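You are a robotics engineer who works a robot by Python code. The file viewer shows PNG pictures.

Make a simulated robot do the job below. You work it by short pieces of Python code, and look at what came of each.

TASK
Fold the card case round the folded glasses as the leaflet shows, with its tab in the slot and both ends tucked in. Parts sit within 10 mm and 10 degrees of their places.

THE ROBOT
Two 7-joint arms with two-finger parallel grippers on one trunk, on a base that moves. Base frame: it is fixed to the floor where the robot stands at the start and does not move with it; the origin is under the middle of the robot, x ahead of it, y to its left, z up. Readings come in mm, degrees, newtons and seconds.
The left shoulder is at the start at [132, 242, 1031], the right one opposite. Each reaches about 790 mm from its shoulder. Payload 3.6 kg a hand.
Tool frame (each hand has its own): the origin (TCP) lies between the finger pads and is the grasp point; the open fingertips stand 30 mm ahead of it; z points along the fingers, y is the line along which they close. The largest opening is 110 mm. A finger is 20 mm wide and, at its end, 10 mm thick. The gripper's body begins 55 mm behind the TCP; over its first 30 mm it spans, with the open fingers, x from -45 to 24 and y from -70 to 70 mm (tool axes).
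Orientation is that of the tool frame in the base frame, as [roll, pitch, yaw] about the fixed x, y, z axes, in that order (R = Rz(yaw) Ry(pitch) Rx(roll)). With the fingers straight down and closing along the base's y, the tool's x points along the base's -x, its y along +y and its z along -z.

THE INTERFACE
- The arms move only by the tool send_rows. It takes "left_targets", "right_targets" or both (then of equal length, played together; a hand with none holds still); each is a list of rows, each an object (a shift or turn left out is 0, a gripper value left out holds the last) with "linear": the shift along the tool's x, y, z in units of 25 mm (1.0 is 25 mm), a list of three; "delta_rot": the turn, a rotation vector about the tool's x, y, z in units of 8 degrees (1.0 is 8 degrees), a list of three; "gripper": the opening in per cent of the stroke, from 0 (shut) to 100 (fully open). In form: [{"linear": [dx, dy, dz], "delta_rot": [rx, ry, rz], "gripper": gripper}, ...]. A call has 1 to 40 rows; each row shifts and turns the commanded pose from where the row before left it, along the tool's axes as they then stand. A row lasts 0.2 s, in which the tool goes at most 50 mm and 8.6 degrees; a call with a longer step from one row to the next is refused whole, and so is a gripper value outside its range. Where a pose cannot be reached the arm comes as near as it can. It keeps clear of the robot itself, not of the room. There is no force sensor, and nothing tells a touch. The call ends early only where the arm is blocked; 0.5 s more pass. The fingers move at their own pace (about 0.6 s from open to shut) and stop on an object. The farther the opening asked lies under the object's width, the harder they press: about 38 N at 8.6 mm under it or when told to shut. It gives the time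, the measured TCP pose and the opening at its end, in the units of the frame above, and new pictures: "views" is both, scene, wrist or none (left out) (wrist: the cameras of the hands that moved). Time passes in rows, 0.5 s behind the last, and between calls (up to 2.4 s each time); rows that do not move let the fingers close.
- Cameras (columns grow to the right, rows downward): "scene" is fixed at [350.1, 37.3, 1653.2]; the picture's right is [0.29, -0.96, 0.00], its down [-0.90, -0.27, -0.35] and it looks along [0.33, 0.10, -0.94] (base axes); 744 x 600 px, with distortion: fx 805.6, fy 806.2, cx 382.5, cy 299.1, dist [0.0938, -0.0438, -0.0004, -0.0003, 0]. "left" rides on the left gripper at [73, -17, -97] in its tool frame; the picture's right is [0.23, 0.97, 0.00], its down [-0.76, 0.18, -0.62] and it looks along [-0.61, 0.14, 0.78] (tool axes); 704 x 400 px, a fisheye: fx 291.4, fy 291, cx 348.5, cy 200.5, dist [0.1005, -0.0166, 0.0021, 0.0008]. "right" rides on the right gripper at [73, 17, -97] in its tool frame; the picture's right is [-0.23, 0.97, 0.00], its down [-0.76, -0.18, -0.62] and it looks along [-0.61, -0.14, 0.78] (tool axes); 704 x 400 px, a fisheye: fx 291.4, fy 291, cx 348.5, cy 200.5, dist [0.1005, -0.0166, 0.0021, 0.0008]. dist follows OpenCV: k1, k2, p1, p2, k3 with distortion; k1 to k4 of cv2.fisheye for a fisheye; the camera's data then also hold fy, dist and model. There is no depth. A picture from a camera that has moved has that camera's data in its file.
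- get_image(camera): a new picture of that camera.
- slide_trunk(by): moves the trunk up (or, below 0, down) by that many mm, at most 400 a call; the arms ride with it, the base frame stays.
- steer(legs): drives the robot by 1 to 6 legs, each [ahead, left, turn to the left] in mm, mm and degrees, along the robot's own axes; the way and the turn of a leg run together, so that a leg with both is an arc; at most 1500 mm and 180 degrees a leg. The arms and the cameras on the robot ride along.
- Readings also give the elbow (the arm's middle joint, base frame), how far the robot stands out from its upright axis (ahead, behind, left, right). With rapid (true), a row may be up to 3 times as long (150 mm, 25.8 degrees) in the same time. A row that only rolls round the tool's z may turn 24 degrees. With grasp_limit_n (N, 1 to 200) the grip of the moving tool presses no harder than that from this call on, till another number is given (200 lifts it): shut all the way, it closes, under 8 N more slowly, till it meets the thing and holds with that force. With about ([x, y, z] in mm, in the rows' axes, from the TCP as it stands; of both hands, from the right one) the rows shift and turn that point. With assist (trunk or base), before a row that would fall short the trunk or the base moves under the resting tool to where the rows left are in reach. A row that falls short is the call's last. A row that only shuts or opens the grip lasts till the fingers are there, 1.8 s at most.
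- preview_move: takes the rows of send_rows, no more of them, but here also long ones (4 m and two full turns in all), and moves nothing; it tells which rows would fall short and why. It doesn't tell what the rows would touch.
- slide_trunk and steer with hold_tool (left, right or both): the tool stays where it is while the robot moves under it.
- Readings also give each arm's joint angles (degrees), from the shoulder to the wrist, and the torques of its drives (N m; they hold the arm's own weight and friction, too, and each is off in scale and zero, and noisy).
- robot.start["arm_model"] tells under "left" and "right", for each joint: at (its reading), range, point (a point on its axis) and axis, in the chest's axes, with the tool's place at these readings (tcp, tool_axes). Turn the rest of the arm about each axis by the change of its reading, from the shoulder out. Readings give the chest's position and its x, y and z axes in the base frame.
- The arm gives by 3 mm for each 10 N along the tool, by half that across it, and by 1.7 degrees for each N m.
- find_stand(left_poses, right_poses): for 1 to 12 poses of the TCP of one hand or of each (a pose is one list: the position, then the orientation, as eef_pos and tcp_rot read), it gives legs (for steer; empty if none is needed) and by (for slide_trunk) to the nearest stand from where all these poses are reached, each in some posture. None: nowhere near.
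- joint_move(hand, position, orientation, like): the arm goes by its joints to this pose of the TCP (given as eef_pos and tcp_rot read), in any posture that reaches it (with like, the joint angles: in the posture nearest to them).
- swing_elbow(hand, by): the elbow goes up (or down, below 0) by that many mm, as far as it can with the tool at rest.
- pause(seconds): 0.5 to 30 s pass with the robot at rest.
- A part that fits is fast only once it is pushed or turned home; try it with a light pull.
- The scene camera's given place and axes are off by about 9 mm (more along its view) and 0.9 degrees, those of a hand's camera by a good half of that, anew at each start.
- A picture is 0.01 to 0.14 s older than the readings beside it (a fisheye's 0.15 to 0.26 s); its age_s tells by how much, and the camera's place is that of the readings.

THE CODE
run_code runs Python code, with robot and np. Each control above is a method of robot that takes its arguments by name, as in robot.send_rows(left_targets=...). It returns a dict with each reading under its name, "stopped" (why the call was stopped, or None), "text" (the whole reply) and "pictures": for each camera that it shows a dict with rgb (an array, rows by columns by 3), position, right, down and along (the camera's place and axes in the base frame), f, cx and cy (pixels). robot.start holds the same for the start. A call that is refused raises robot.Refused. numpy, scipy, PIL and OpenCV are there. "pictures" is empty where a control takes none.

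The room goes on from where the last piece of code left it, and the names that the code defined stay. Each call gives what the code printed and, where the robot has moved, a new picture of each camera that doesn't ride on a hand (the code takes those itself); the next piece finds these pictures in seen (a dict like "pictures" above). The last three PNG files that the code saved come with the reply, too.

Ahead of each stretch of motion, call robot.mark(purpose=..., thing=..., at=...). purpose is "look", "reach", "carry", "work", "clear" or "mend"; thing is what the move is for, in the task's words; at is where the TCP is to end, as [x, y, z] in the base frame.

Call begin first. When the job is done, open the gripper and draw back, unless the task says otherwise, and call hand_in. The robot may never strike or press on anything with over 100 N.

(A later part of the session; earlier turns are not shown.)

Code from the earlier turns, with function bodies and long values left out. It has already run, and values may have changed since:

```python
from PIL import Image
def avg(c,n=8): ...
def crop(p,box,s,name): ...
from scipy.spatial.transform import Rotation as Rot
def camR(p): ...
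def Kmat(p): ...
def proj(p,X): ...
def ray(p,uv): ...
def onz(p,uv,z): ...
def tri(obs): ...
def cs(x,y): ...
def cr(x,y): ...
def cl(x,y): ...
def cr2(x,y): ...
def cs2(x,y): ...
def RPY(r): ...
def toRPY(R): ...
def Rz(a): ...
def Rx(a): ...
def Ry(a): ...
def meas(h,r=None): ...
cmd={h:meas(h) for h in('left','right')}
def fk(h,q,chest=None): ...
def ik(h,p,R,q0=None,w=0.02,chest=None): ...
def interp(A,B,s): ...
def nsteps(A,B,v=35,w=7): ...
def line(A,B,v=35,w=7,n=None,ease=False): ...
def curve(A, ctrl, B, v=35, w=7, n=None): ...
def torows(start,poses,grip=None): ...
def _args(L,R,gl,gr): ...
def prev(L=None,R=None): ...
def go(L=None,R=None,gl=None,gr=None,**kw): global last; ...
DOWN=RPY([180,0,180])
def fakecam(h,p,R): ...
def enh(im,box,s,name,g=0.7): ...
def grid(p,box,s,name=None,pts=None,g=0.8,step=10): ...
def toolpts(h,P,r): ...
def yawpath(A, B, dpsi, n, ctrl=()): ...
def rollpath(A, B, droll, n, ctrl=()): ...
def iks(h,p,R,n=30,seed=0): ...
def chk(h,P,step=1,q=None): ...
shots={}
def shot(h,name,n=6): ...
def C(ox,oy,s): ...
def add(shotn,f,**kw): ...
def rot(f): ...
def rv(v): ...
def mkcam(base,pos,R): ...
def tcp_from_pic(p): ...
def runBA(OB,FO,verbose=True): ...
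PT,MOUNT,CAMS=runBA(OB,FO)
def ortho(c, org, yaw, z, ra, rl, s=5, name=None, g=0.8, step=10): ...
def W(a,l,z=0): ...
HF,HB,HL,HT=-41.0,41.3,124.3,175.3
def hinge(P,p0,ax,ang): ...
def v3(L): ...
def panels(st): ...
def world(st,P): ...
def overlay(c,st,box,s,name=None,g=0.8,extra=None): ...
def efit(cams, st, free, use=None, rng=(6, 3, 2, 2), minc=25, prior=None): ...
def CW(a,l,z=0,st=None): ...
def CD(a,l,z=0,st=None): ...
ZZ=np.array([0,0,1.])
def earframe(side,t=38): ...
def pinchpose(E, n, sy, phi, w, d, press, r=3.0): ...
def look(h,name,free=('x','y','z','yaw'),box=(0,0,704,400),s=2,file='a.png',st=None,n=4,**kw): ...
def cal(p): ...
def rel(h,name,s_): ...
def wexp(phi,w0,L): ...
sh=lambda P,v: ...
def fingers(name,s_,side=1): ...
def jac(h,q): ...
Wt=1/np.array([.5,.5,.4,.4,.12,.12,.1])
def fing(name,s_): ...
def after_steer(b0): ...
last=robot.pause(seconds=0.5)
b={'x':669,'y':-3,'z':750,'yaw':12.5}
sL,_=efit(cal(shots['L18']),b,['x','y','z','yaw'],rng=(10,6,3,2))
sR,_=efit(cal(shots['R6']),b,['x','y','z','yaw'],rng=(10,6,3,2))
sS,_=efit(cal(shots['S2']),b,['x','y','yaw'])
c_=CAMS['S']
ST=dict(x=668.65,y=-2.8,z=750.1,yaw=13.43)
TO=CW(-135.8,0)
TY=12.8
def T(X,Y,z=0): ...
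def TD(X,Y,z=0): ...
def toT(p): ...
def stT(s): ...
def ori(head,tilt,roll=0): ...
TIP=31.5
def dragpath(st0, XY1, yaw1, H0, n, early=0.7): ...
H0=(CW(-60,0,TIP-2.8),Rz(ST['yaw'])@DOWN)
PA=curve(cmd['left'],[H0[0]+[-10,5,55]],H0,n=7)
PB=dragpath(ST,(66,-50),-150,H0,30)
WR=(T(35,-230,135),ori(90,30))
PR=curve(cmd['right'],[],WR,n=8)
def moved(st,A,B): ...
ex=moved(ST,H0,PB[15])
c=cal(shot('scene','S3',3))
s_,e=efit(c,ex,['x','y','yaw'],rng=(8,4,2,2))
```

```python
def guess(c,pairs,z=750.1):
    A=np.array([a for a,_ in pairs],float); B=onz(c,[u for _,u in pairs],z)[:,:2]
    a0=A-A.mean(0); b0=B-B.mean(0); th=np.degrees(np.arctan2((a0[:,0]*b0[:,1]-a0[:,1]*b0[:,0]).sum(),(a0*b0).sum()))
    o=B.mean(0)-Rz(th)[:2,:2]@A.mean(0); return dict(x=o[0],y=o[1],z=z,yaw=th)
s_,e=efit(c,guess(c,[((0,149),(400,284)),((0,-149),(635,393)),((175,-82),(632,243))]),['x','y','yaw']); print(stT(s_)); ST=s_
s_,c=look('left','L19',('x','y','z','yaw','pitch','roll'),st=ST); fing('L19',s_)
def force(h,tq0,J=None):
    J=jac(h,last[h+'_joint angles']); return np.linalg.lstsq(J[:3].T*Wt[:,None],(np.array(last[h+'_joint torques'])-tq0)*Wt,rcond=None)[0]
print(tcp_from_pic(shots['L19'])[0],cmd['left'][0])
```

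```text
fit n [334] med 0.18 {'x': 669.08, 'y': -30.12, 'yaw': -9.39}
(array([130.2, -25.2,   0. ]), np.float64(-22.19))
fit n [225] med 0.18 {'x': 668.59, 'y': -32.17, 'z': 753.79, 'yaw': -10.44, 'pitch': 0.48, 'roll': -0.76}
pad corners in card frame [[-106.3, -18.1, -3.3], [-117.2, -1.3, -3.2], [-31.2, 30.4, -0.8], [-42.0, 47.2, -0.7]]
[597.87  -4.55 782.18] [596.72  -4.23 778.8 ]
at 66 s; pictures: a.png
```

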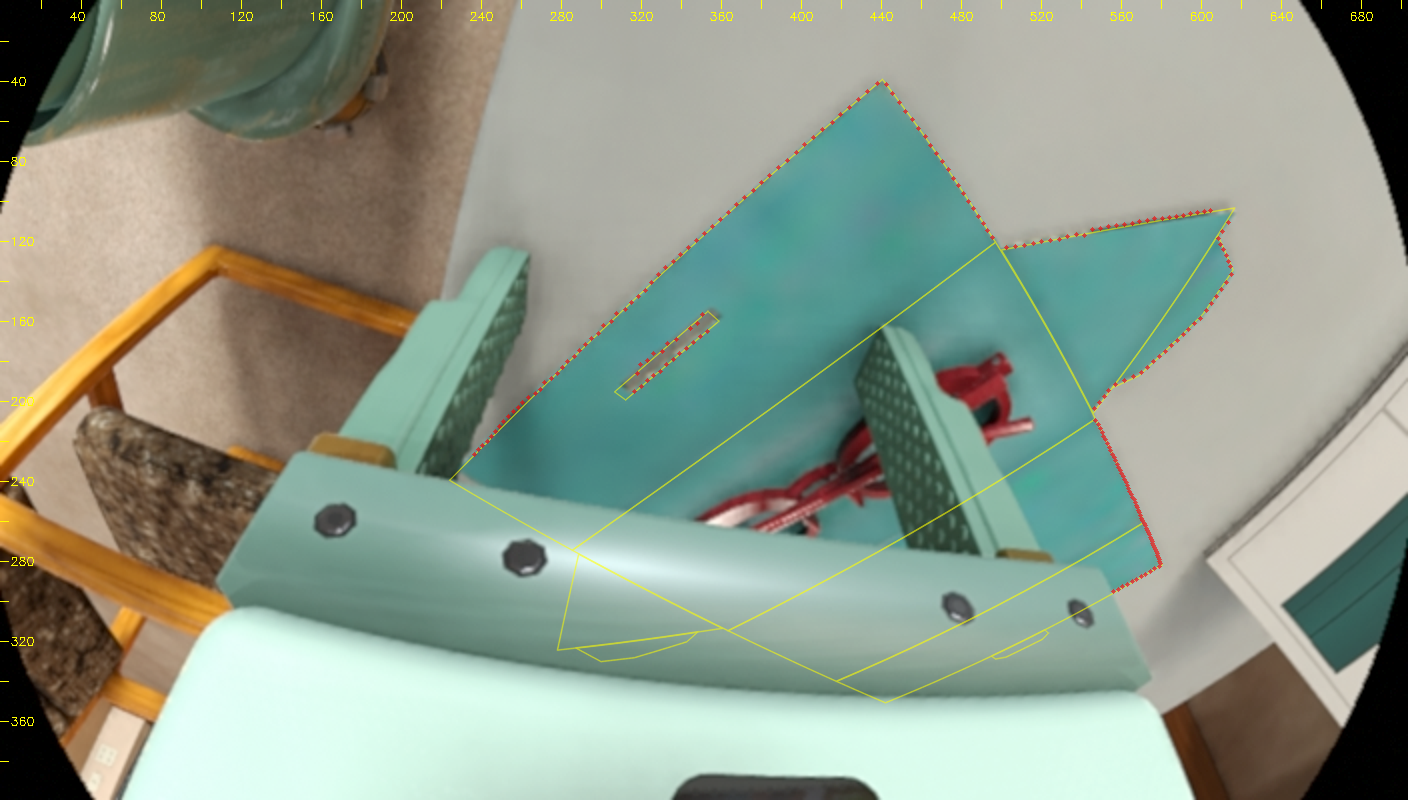

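```python
def gripon(st,F1,F2,press,flip=False):
    a,b=CW(*F1,st=st),CW(*F2,st=st); y=(b-a)/np.linalg.norm(b-a)
    if flip: y=-y
    z=-ZZ; return ((a+b)/2+[0,0,TIP-press],np.c_[np.cross(y,z),y,z]), np.linalg.norm(b-a)-10
def drag2(st0,F,XY1,yaw1,H0,n,early=0.7):
    # card point F goes to table place XY1
    c0=CW(*F,st=st0)*[1,1,0]; return dragpath({**st0,'x':c0[0],'y':c0[1]},XY1,yaw1,H0,n,early)
F1,F2=(-10,-115),(-83,-73)
H0,w=gripon(ST,F1,F2,5.0); print(w,toRPY(H0[1]),toRPY(cmd['left'][1]))
up=(cmd['left'][0]+[0,0,14],cmd['left'][1]); up2=(up[0]+TD(-8,0,30),up[1])
dps=(toRPY(H0[1])[2]-toRPY(up[1])[2])%360; print(dps)
Hh=sh(H0,[0,0,12])
PA=[up,up2]+rollpath(up2,Hh,-dps,17,ctrl=[up2[0]+TD(-15,-20,10),Hh[0]+[0,0,35]])+[sh(H0,[0,0,4]),H0,H0]
PB=drag2(ST,F1,(21,0),-150,H0,27,0.8)
prev(L=PA[::3]+PB[::2])
robot.mark(purpose='mend',thing='card case',at=H0[0].tolist())
go(L=PA,gl=[None,None,None,w])
robot.mark(purpose='work',thing='card case',at=PB[-1][0].tolist())
go(L=PB[:8])
ex=moved(ST,H0,PB[7]); c=cal(shot('scene','S4',3)); s_,e=efit(c,ex,['x','y','yaw'],rng=(12,6,3,2)); print(stT(ex),stT(s_))
overlay(c,s_,(380,170,744,520),3,'a.png');
```

```text
74.21995013059549 [-180.     0.  -129.3] [180.     0.   112.38]
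118.31390168754831
every row is in reach
left at [ 607.3 -115.3  780.7] err [-0.6 -0.   4.1] [ 0.  -0.1  0.4] w 74.0 q [117.5, -12.2, -116.0, 66.4, 134.0, -81.3, 133.7] tq [9.31, 0.2, 1.41, -0.33, 0.1, -0.07, 0.05]
t 70.7 chest [172.0, -113.0, 1035.6]
left at [602.3 -71.3 780.6] err [-1.5 -3.8  4. ] [ 0.1 -0.1  0.6] w 73.9 q [114.8, -2.4, -110.4, 75.5, 126.7, -85.2, 102.9] tq [10.76, 2.6, 1.26, -0.99, -0.6, -0.66, -0.16]
t 72.8 chest [171.9, -113.3, 1035.4]
fit n [55] med 0.57 {'x': 696.2, 'y': -35.31, 'yaw': -38.94}
(array([162.3, -35.1,   0. ]), np.float64(-57.03)) (array([155.5, -36.3,   0. ]), np.float64(-51.74))
at 73 s; pictures: scene, a.png
```

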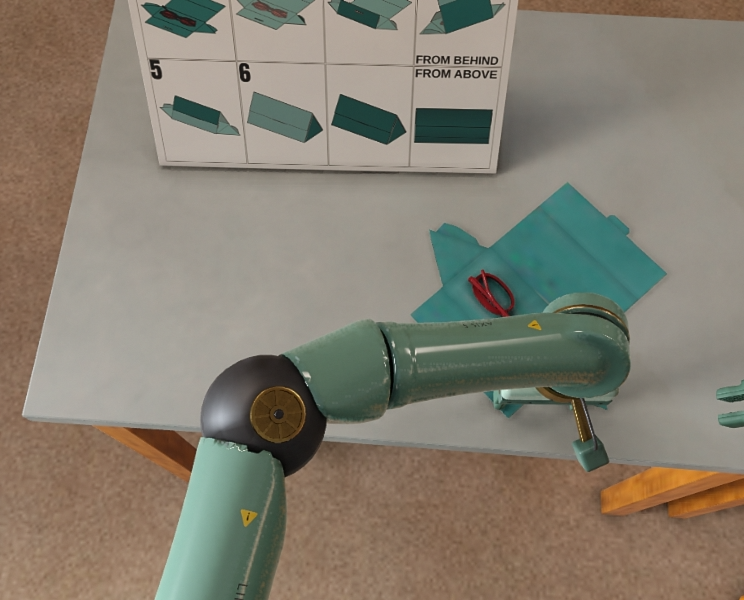

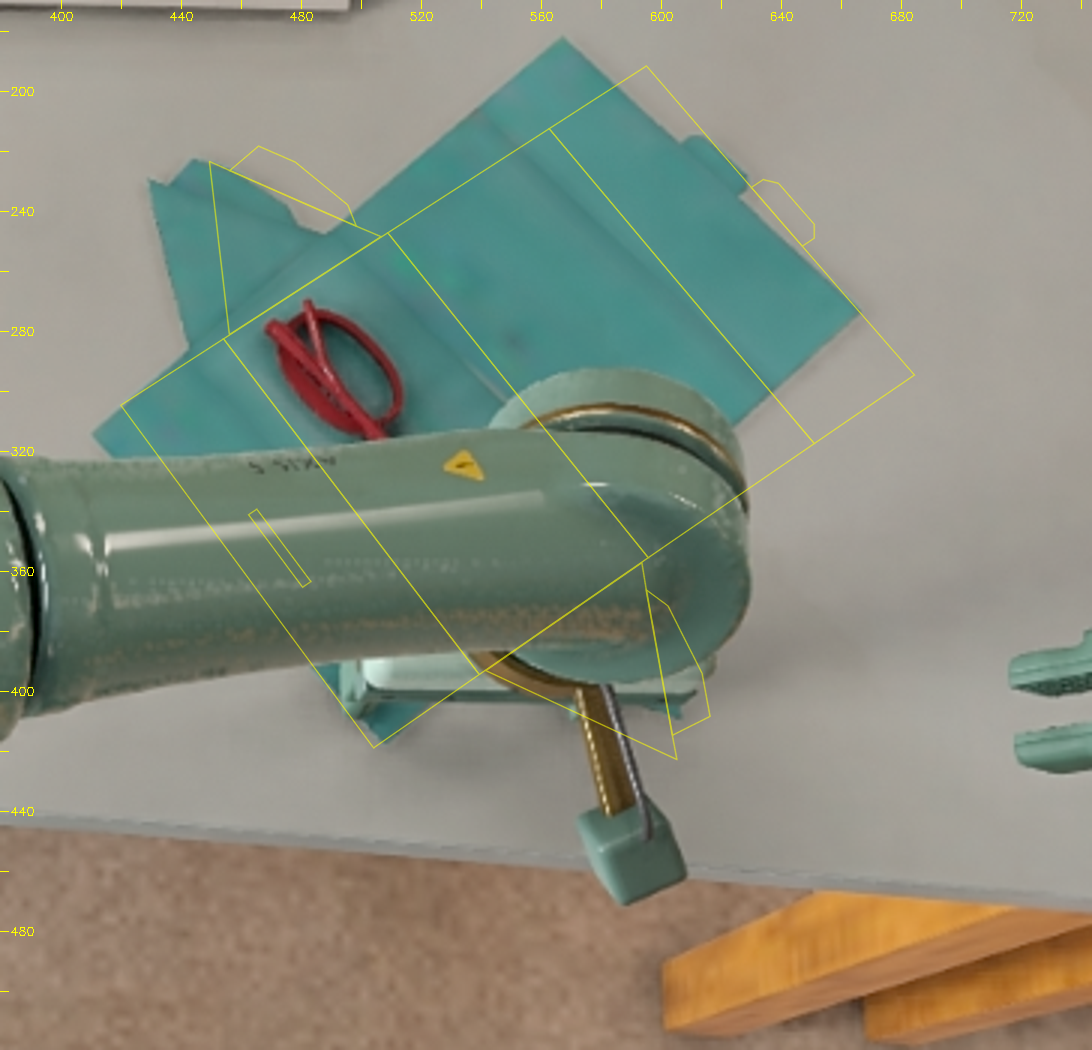

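```python
s_,e=efit(c,guess(c,[((0,149),(429,229)),((175,82),(567,182)),((175,-82),(667,274))]),['x','y','yaw']); print(stT(s_),stT(ex)); ST=s_
def tipsin(h,st):
    p,R=meas(h); w=last[h+'_gripper_width']; return [(Rz(-st['yaw'])@(p+R@[0,sy*(w/2+5),30]-[st['x'],st['y'],st['z']])).round(1).tolist() for sy in(-1,1)]
print(tipsin('left',ST))
s2,c2=look('left','L20',('x','y','z','yaw'),st=ST); fing('L20',s2)
print(force('left',np.array([15.5,0.3,6,-1,0,0.05,0.03])))
```

```text
fit n [262] med 0.14 {'x': 695.87, 'y': -23.61, 'yaw': -31.73}
(array([157.7, -24.8,   0. ]), np.float64(-44.53)) (array([162.3, -35.1,   0. ]), np.float64(-57.03))
[[-23.2, -117.6, 0.4], [-85.8, -61.8, 0.6]]
fit n [63] med 0.15 {'x': 694.84, 'y': -22.26, 'z': 751.68, 'yaw': -31.24}
pad corners in card frame [[-19.0, -106.1, 1.2], [-32.4, -120.9, 1.1], [-73.7, -56.5, 1.1], [-87.1, -71.3, 1.0]]
[  1.2    4.11 -12.64]
at 73 s; pictures: a.png
```

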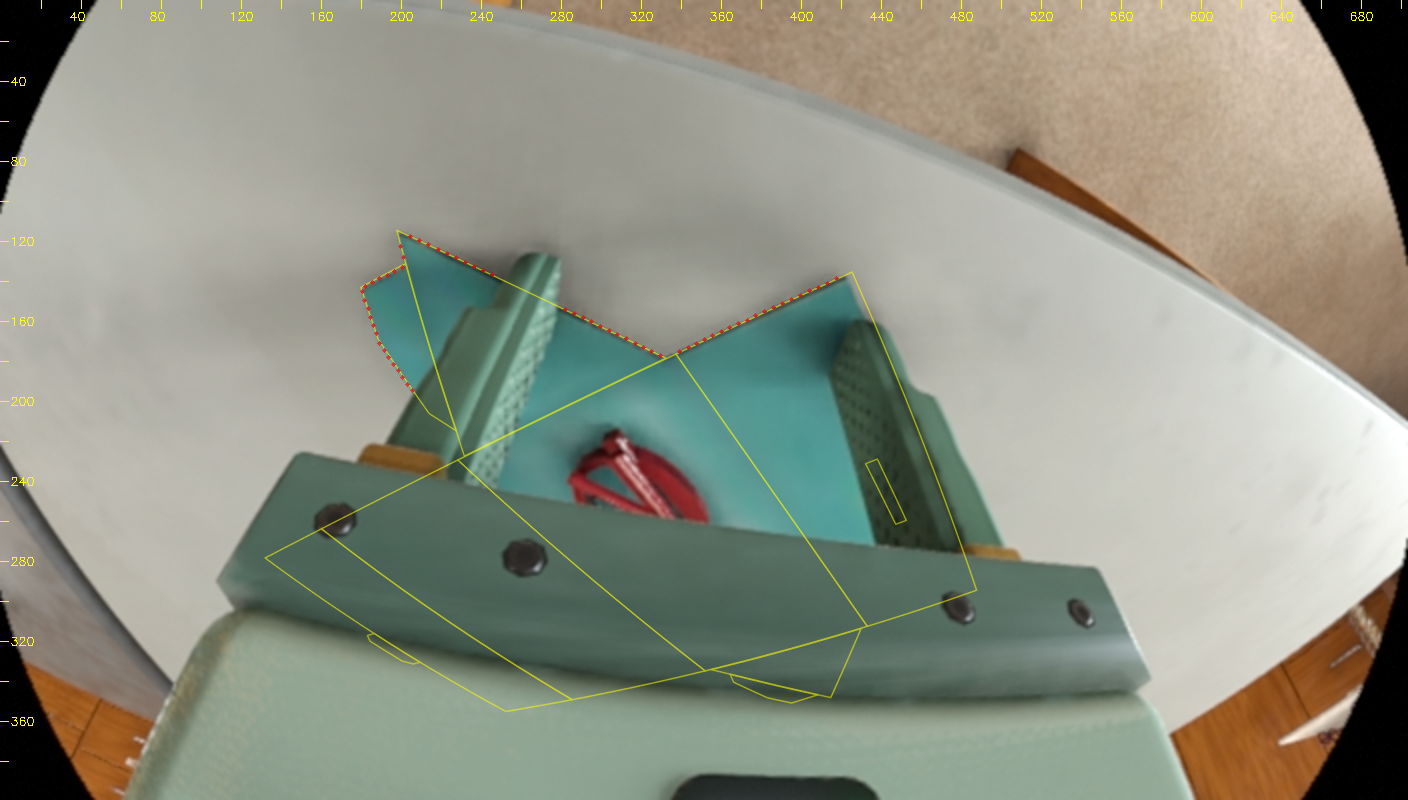

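```python
def stAt(X,Y,yaw,**k):
    p=T(X,Y); return dict(x=p[0],y=p[1],z=TO[2],yaw=yaw+TY,**k)
def clampfront(st,ang,l=-68,rtip=29.5,back=0,dz=-0.5):
    # jaws on the slot flap, fingers toward the hinge; rtip: fingertips' distance from the hinge
    f=np.radians(ang); r=CD(-np.cos(f),0,np.sin(f),st); x=CD(0,-1,0,st); z=-r
    return CW(HF,l,dz,st)+r*(rtip+30+back),np.c_[x,np.cross(z,x),z]
s1=stAt(80,-25,-44.5)
C0=clampfront(s1,0,back=45); C1=clampfront(s1,0)
up=sh(cmd['left'],[0,0,25])
PA=[up]+curve(up,[up[0]+TD(-60,40,40),C0[0]+TD(-10,10,70)],C0,n=18)
PC=line(C0,C1,n=2)+[clampfront(s1,a) for a in(15,30,45,60,75,90)]
chk('left',PA+PC,3)
RP=(CW(90,-25),ori(70,30)); RP=(RP[0]-RP[1]@[10,0,30]+[0,0,1.5-3.6],RP[1])
PR=[cmd['right']]*4+curve(cmd['right'],[RP[0]+[0,0,70]],RP,n=8)
PR2=line(RP,sh(RP,TD(-78,0)),n=10)
prev(L=PA+PC,R=PR+PR2)
```

```text
[ 117.   -1. -109.   76.  129.  -87.  102.] 0.0 0.0
[ 118.    9. -107.   93.  117.  -75.  110.] 0.0 0.0
[ 114.   22. -103.  113.   92.  -64.  127.] 0.0 0.0
[ 97.  36. -96. 132.  58. -63. 147.] 0.0 0.0
[ 72.  45. -91. 141.  17. -57. 158.] 0.0 0.0
[ 44.  47. -80. 135. -26. -42. 170.] 0.0 0.0
[ 13.  35. -52. 125. -56. -17. 170.] 0.0 0.0
[ 38.  34. -68. 129.  -5. -48. 153.] 0.0 0.0
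[  73.   17.  -69.  122.   79. -113.  170.] 0.0 0.0
[  99.    4.  -85.   91.  119. -116.  170.] 0.0 0.0
left hand would fall short: row 26, 27 (row 26: joint 7 at its end (1 is at the shoulder); short by 8.0 mm and 8.0 degrees; another posture of the arm reaches the last pose; with assist the robot looks for a place from which the rows are in reach)
at 73 s; pictures: scene
```

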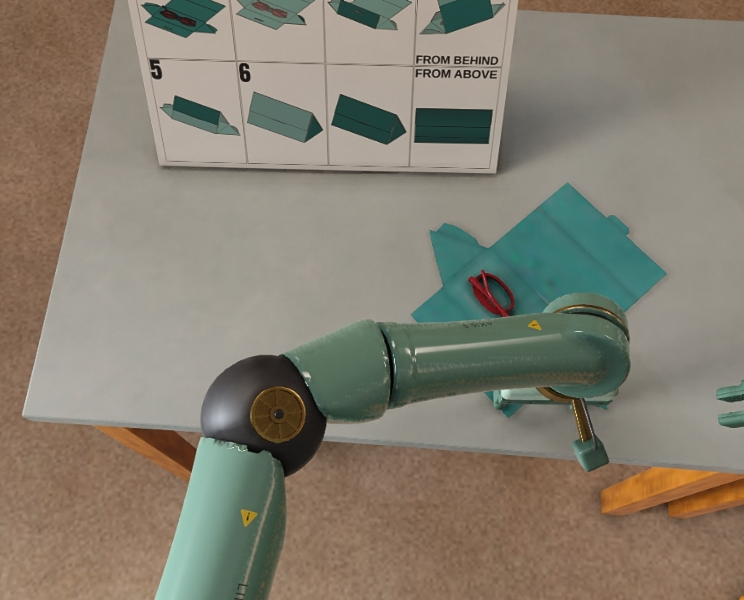

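```python
robot.mark(purpose='work',thing='card case',at=PR2[-1][0].tolist())
go(L=PA,R=PR+[RP]+line(RP,sh(RP,TD(-78,0)),n=12,ease=True),gl=[None,None,None,32])
c=cal(shot('scene','S5',3)); ex=stAt(80,-25,-44.5)
overlay(c,ex,(380,200,744,550),3,'a.png'); shot('left','L21'); overlay(cal(shots['L21']),ex,(0,0,704,400),2,'b.png');
```

```text
left at [460.4 -24.1 747.3] err [-0.2 -1.7 -2.3] [ 0.1 -0.3 -0. ] w 31.9 q [12.7, 34.4, -52.2, 124.3, -60.1, -16.8, 173.6] tq [3.87, 1.32, 1.64, 6.63, -0.12, 0.13, 0.06]
right at [ 685.8 -113.3  782.4] err [3.4 2.5 3.4] [ 0.5 -0.3 -0.4] w 13.9 q [98.5, 39.8, -92.1, 92.4, 108.9, -62.0, -3.3] tq [11.64, -0.55, 2.16, 0.15, 0.58, -0.44, -0.14]
t 78.3 chest [171.0, -111.8, 1039.5]
at 78 s; pictures: scene, a.png, b.png
```

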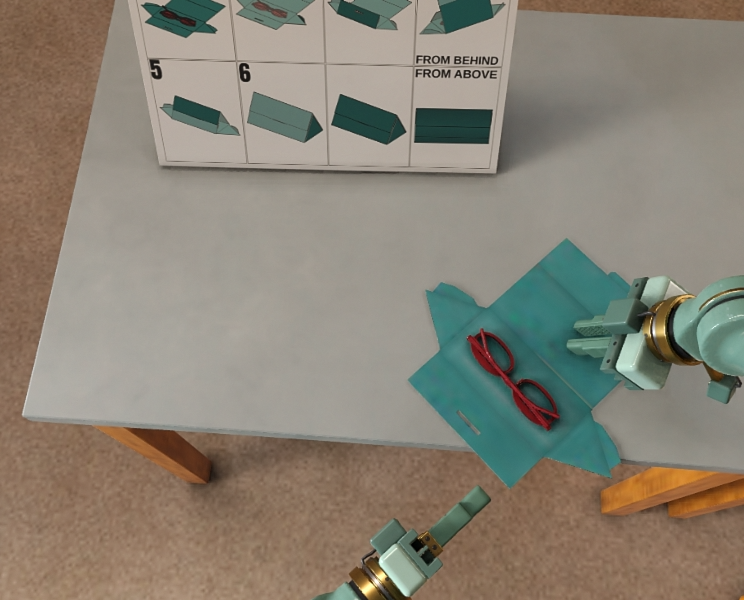

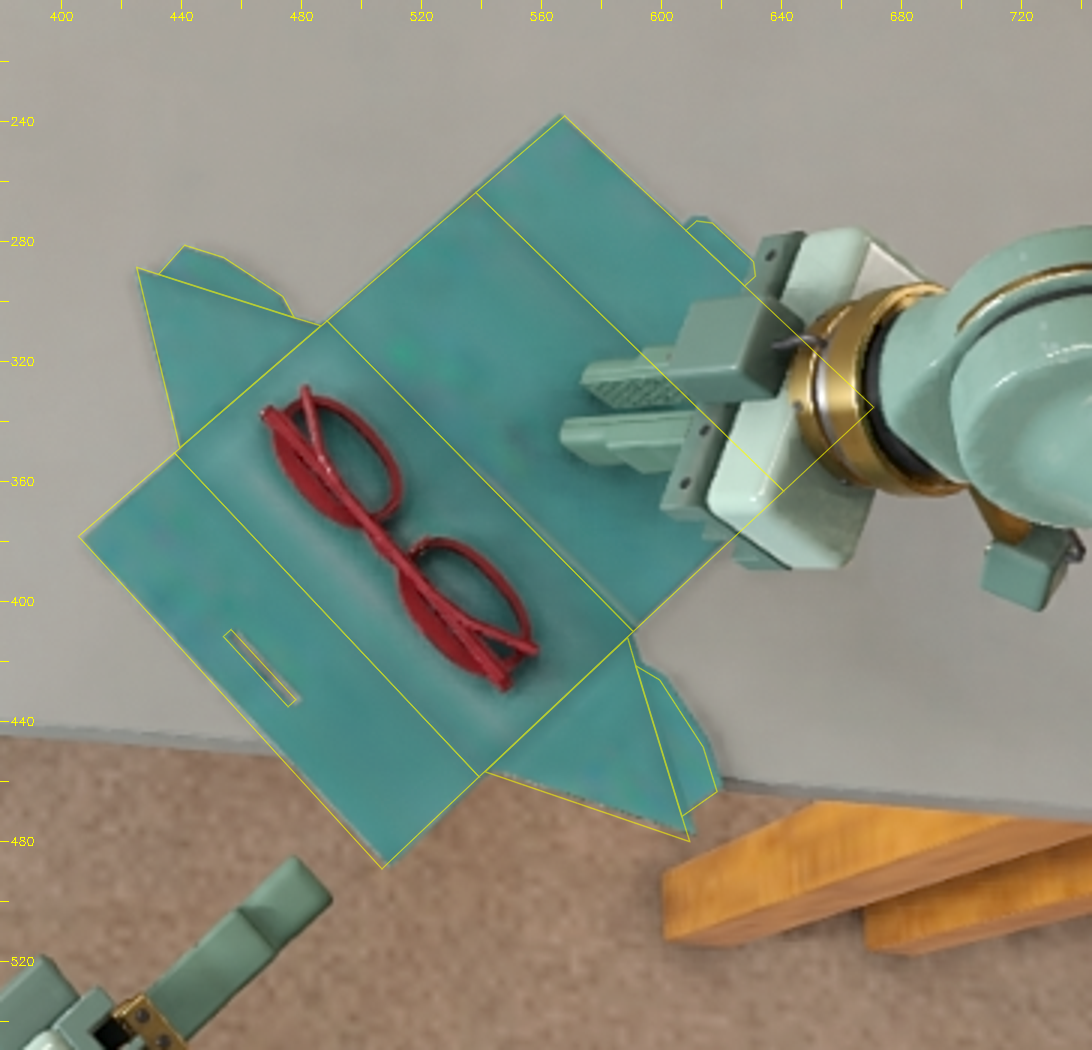

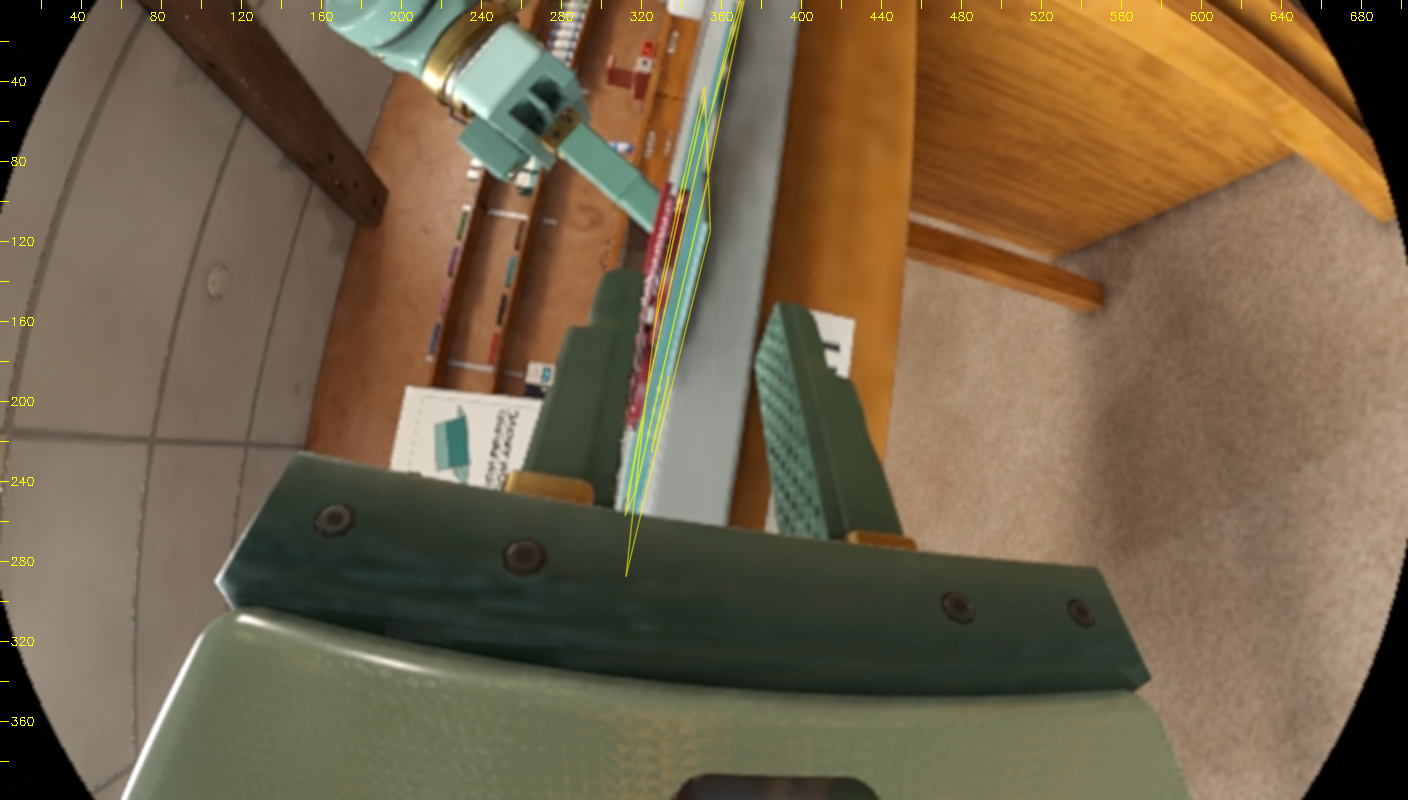

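```python
ST,e=efit(c,ex,['x','y','yaw']); print(stT(ST))
cor=np.array([0.2,1.5,2.0])
C1=sh(clampfront(ST,0),cor)
robot.mark(purpose='reach',thing='slot flap of the card case',at=C1[0].tolist())
WR=(T(60,-260,130),ori(50,35))
go(L=line(cmd['left'],C1,n=4,ease=True)+[C1],gl=[None,20],R=[sh(cmd['right'],[0,0,12])]+curve(sh(cmd['right'],[0,0,12]),[cmd['right'][0]+[0,-20,70]],WR,n=6))
shot('left','L22',3)
go(L=[C1],gl=[0],grasp_limit_n=25)
robot.mark(purpose='work',thing='slot flap of the card case',at=clampfront(ST,45)[0].tolist())
go(L=[sh(clampfront(ST,a),cor*(1-a/150)) for a in(3,8,14,21,28,35,41,45,45,45)])
shot('left','L23',3); shot('right','R7',3)
Image.fromarray(np.hstack([overlay(cal(shots['L22']),ST,(250,30,450,270),4),overlay(cal(shots['L23']),{**ST,'front':45},(250,30,450,270),4)])).save('a.png')
overlay(cal(shots['R7']),{**ST,'front':45},(0,0,704,400),2,'b.png');
```

```text
fit n [346] med 0.21 {'x': 620.98, 'y': -42.28, 'yaw': -30.79}
(array([ 80.6, -26.4,   0. ]), np.float64(-43.59))
left at [500.  -48.9 750.5] err [-0.  -1.1 -1.1] [-0.  -0.2  0.1] w 19.9 q [18.6, 26.7, -53.4, 119.2, -44.5, -18.7, 158.8] tq [4.82, -0.88, 1.73, 6.68, -0.12, 0.31, 0.1]
right at [ 654.1 -274.4  877.8] err [ 1.4  0.2 -2.3] [0.5 0.1 0. ] w 14.0 q [106.7, 73.3, -88.0, 117.7, 111.6, -65.1, 11.3] tq [10.33, -0.95, 5.17, -1.12, 0.28, 0.37, -0.14]
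t 80.2 chest [172.0, -111.5, 1038.2]
left at [500.1 -48.7 750.8] err [ 0.1 -0.9 -0.8] [-0.1 -0.2  0.1] w 0.9 q [18.8, 26.8, -53.6, 119.4, -43.8, -19.1, 158.7] tq [5.16, -1.14, 1.29, 6.7, -0.12, 0.33, 0.04]
t 81.3 chest [171.9, -111.6, 1038.2]
left at [515.1 -59.1 792. ] err [ 0.1 -2.  -1.1] [-0.   0.   0.1] w 0.9 q [49.5, 17.2, -58.0, 130.1, 52.1, -105.0, 153.1] tq [9.73, -1.77, 3.71, 3.82, -0.22, 0.28, 0.04]
t 83.5 chest [171.8, -111.6, 1038.5]
at 84 s; pictures: scene, a.png, b.png
```

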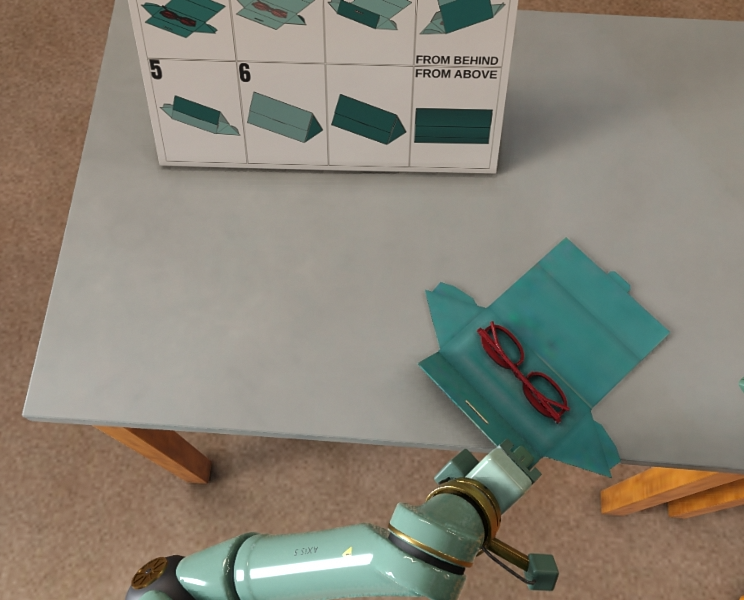

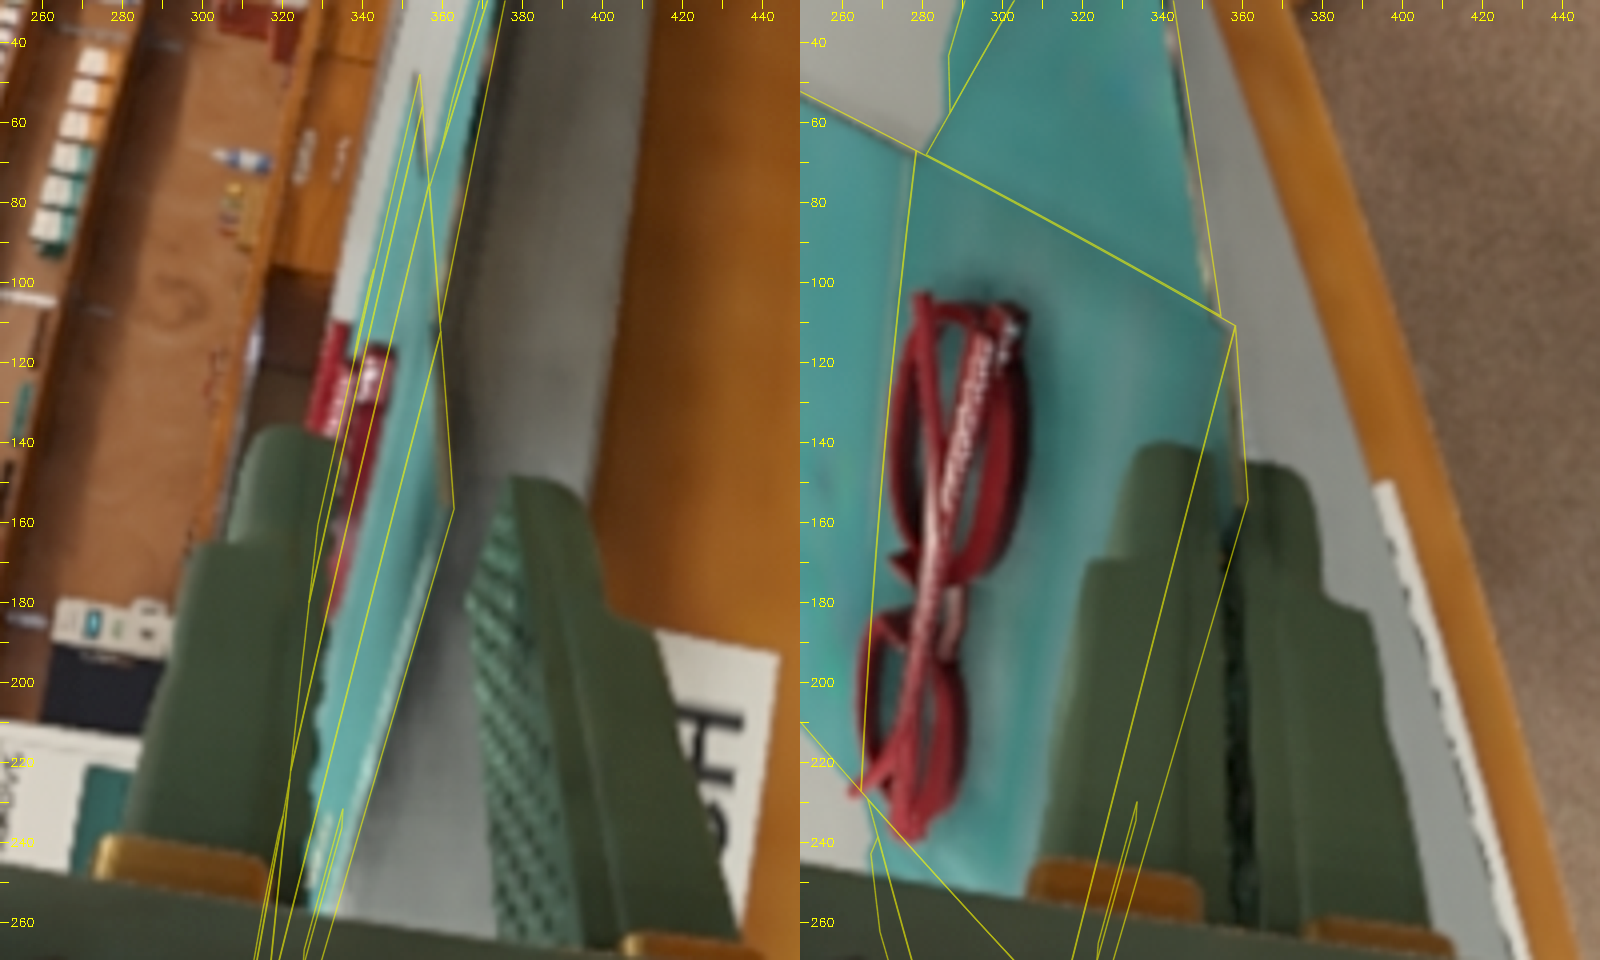

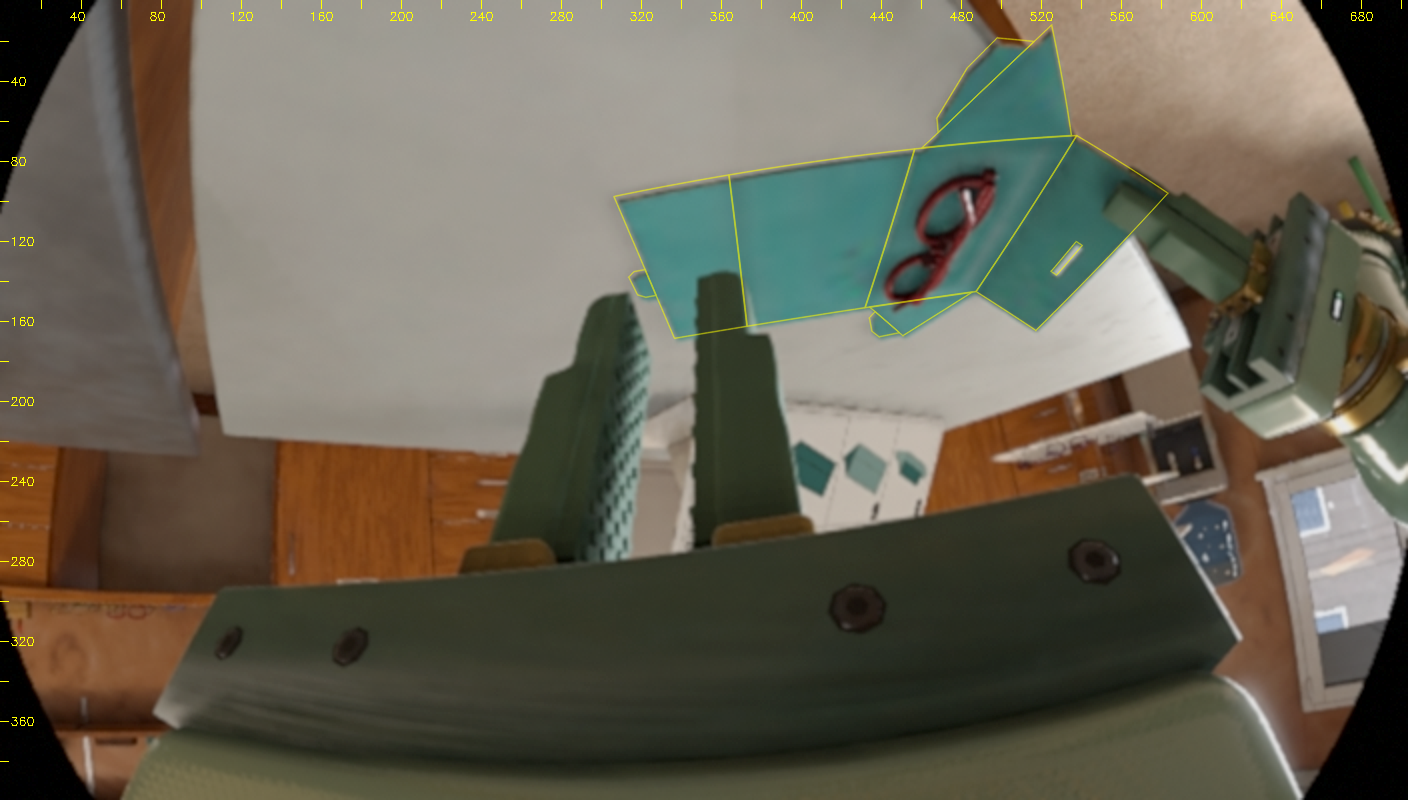

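```python
c=cal(shot('scene','S6',4)); s_,e=efit(c,{**ST,'front':45},['x','y','yaw','front']); 
s2,e=efit(cal(shots['R7']),s_,['x','y','z','yaw','front','pitch','roll','back','lid'],prior={'back':0.1,'lid':0.1})
Image.fromarray(np.vstack([ortho(cal(shots['S5']),(ST['x'],ST['y']),ST['yaw'],753,(-45,50),(-100,100),6),ortho(c,(s_['x'],s_['y']),s_['yaw'],753,(-45,50),(-100,100),6)])).save('a.png')
ST=s_
```

```text
fit n [362] med 0.14 {'x': 621.03, 'y': -41.8, 'yaw': -30.7, 'front': 46.1}
fit n [375] med 0.12 {'x': 621.18, 'y': -39.36, 'z': 750.82, 'yaw': -30.7, 'front': 43.28, 'pitch': 0.51, 'roll': 0.45, 'back': 0.65, 'lid': 0.25}
at 84 s; pictures: a.png
```

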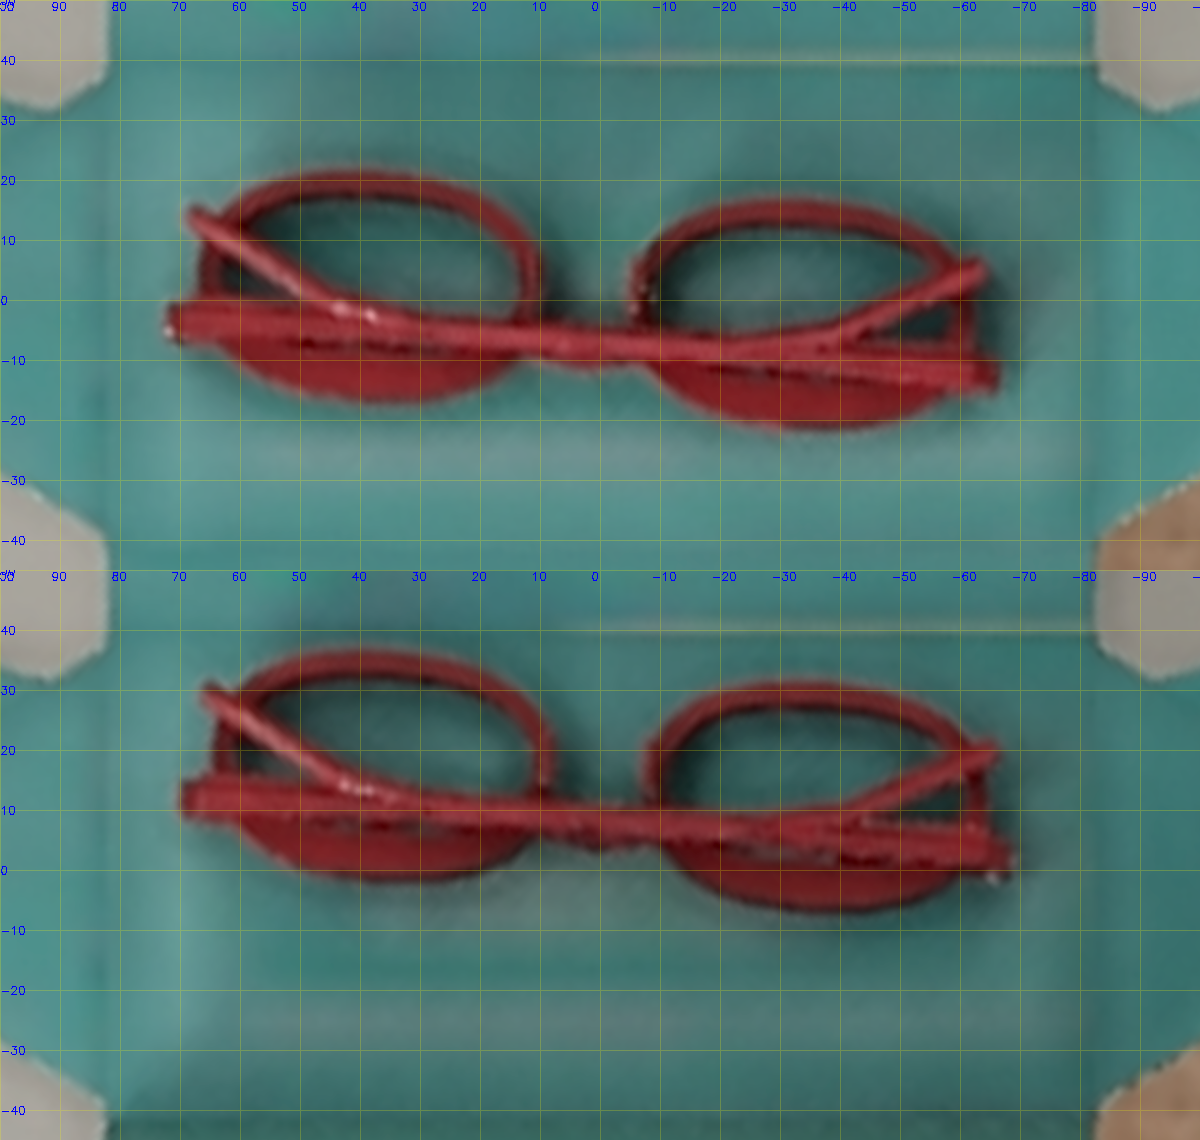

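```python
def cardpath(st0,X1,Y1,yaw1,F,ss,ss2=None):
    # card states between st0 and the target; card point F moves on a straight line
    s1=stAt(X1,Y1,yaw1); a,b=CW(*F,st=st0),CW(*F,st=s1); out=[]
    for i,s in enumerate(ss):
        yw=st0['yaw']+(s1['yaw']-st0['yaw'])*s; p=a+(b-a)*(s if ss2 is None else ss2[i])-Rz(yw)@np.array([*F,0.])
        out.append(dict(x=p[0],y=p[1],z=st0['z'],yaw=yw))
    return out
def ease(n,k=0.5):
    s=np.arange(1,n+1)/n; return (1-k)*s+k*(0.5-0.5*np.cos(np.pi*s))
N=28; ss=ease(N); sts=cardpath(ST,70,-106,-150,(-41,-68),ss,np.minimum(1,ss*1.3))
angs=45+45*np.minimum(1,ease(N,0.3)*2.0)
off=cmd['left'][0]-clampfront(ST,45)[0]; print(off)
P=[sh(clampfront(s,a),off*(1-f)+np.array([0,1.5,1.8])*f) for s,a,f in zip(sts,angs,ss)]
print(max(np.degrees(Rot.from_matrix(a[1].T@b[1]).magnitude()) for a,b in zip(P[:-1],P[1:])))
prev(L=P); chk('left',P,4)
```

```text
[0.07 0.72 1.4 ]
6.162910655745097
every row is in reach
[  52.   17.  -57.  129.   58. -107.  152.] 0.0 0.0
[  62.   16.  -56.  119.   80. -113.  145.] 0.0 0.0
[  74.   11.  -58.  103.  101. -122.  133.] 0.0 0.0
[  84.    3.  -65.   85.  114. -135.  121.] 0.0 0.0
[  84.   -1.  -63.   79.  114. -141.  102.] 0.0 0.0
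[  82.   -2.  -59.   76.  113. -145.   83.] 0.0 0.0
[  81.   -3.  -56.   76.  113. -149.   71.] 0.0 0.0
[  80.   -4.  -55.   76.  113. -151.   65.] 0.0 0.0
at 84 s; pictures: scene
```

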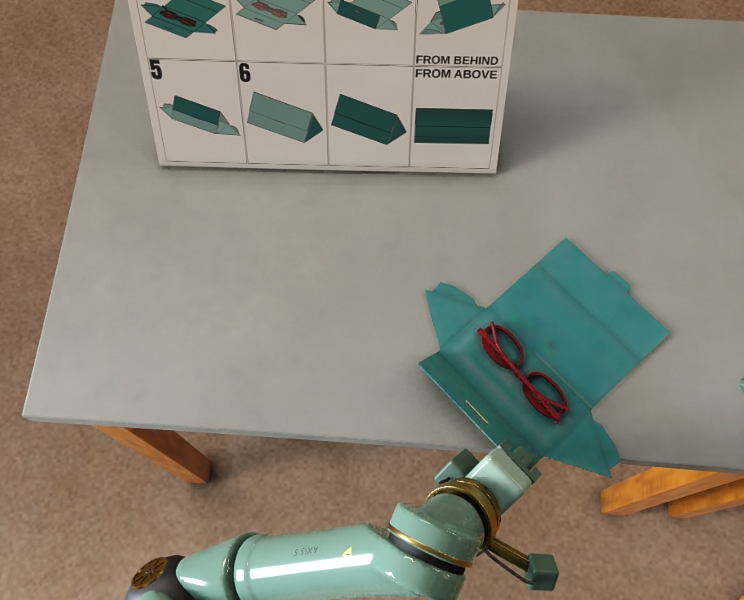

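```python
robot.mark(purpose='carry',thing='card case',at=P[-1][0].tolist())
go(L=P[:14])
c=cal(shot('scene','S7',3)); s_,e=efit(c,{**sts[13],'front':90},['x','y','yaw'],rng=(8,4,2,2)); print(stT(sts[13]),stT(s_))
ortho(c,(s_['x'],s_['y']),s_['yaw'],753,(-60,190),(-160,160),4,'a.png')
shot('right','R8',3); overlay(cal(shots['R8']),s_,(0,0,704,400),2,'b.png');
```

```text
left at [591.5 -56.9 809.1] err [ 0.7 -1.4 -1.6] [ 0.  -0.2  0.3] w 0.9 q [87.0, 1.0, -68.3, 82.2, 115.7, -135.6, 117.3] tq [14.79, -2.26, 5.39, 2.85, -0.09, 0.01, 0.09]
t 86.8 chest [171.9, -111.6, 1038.4]
fit n [299] med 0.27 {'x': 663.66, 'y': -90.62, 'yaw': -84.01}
(array([110.6, -82.5,   0. ]), np.float64(-96.75)) (array([111.5, -83. ,   0. ]), np.float64(-96.81))
at 87 s; pictures: scene, a.png, b.png
```

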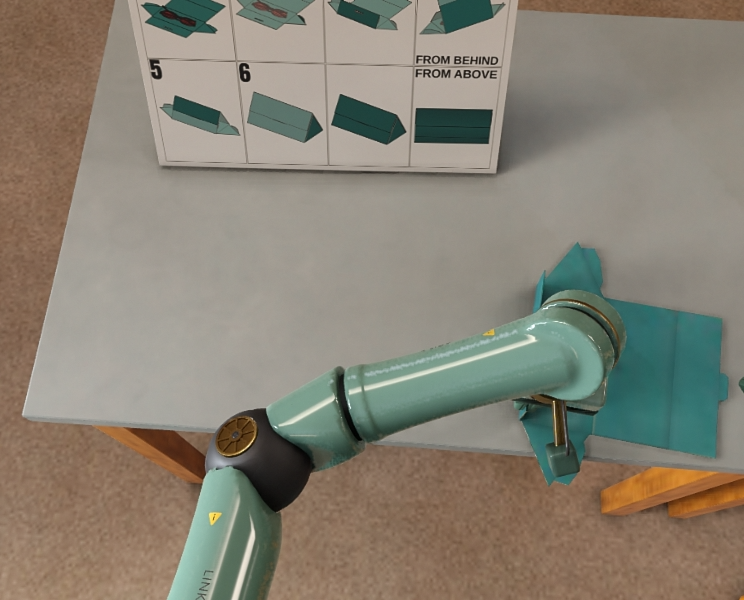

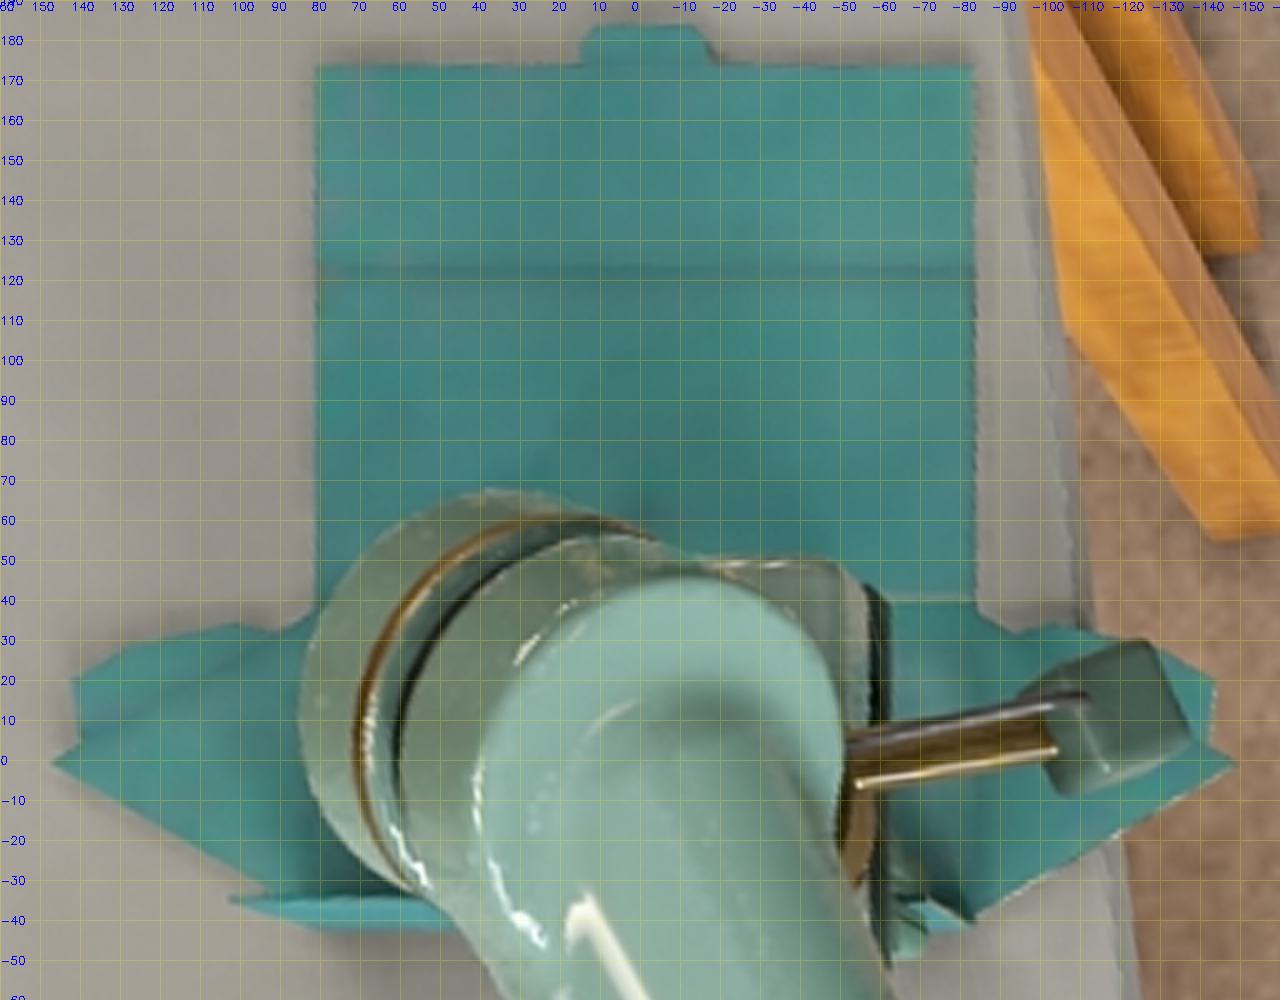

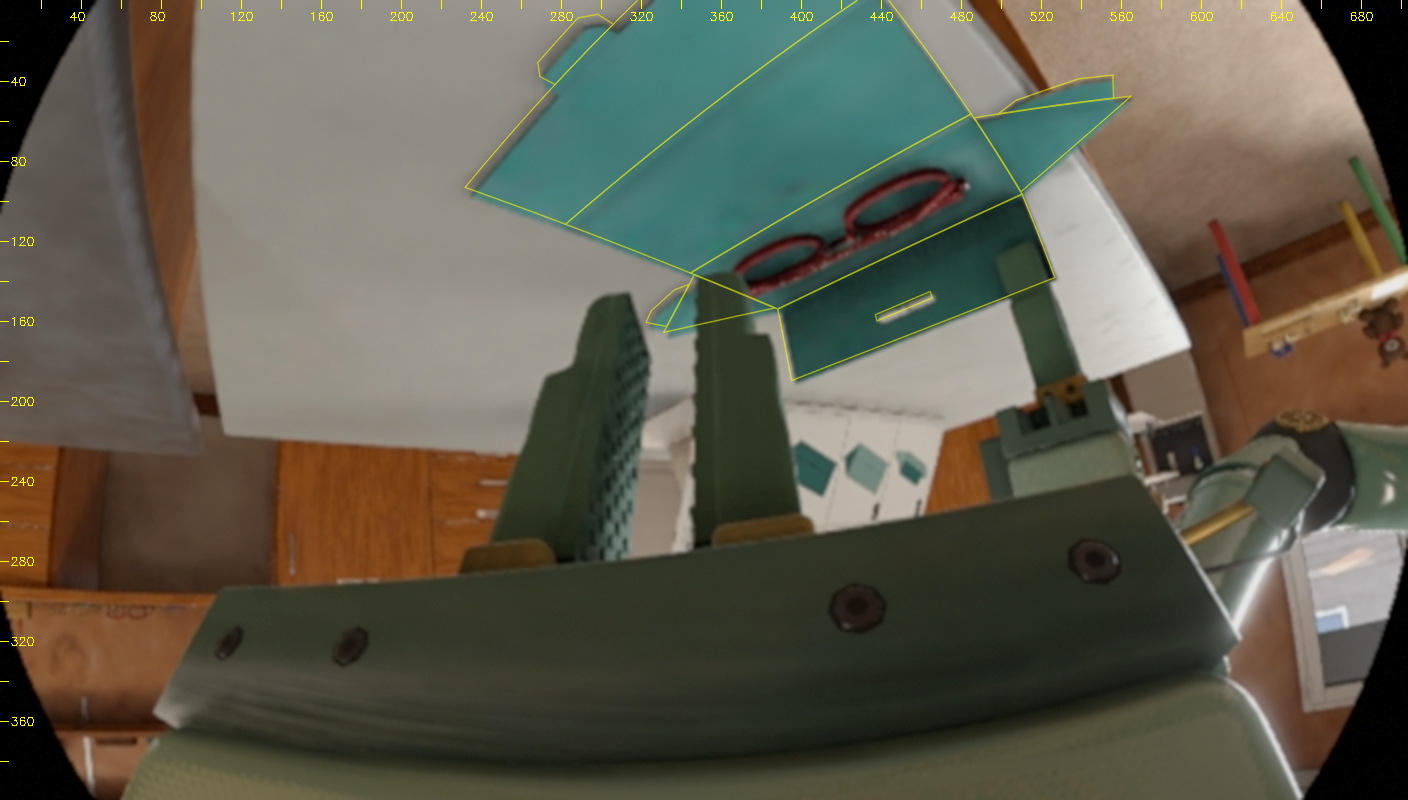

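```python
s2,e=efit(cal(shots['R8']),s_,['x','y','z','yaw','front'],rng=(8,4,2,2))
shot('left','L24',3); s3,e=efit(cal(shots['L24']),s_,['x','y','z','yaw'],rng=(10,6,3,2))
Image.fromarray(np.vstack([ortho(cal(shots['R8']),(s2['x'],s2['y']),s2['yaw'],s2['z']+3,(-45,50),(-100,100),6),ortho(cal(shots['L24']),(s3['x'],s3['y']),s3['yaw'],s3['z']+3,(-45,50),(-100,100),6)])).save('a.png')
overlay(cal(shots['L24']),s3,(0,0,704,400),2,'b.png');
```

```text
fit n [297] med 0.3 {'x': 662.92, 'y': -89.3, 'z': 752.51, 'yaw': -83.14, 'front': 90.68}
fit n [179] med 0.2 {'x': 664.73, 'y': -90.67, 'z': 749.8, 'yaw': -83.97}
at 87 s; pictures: a.png, b.png
```

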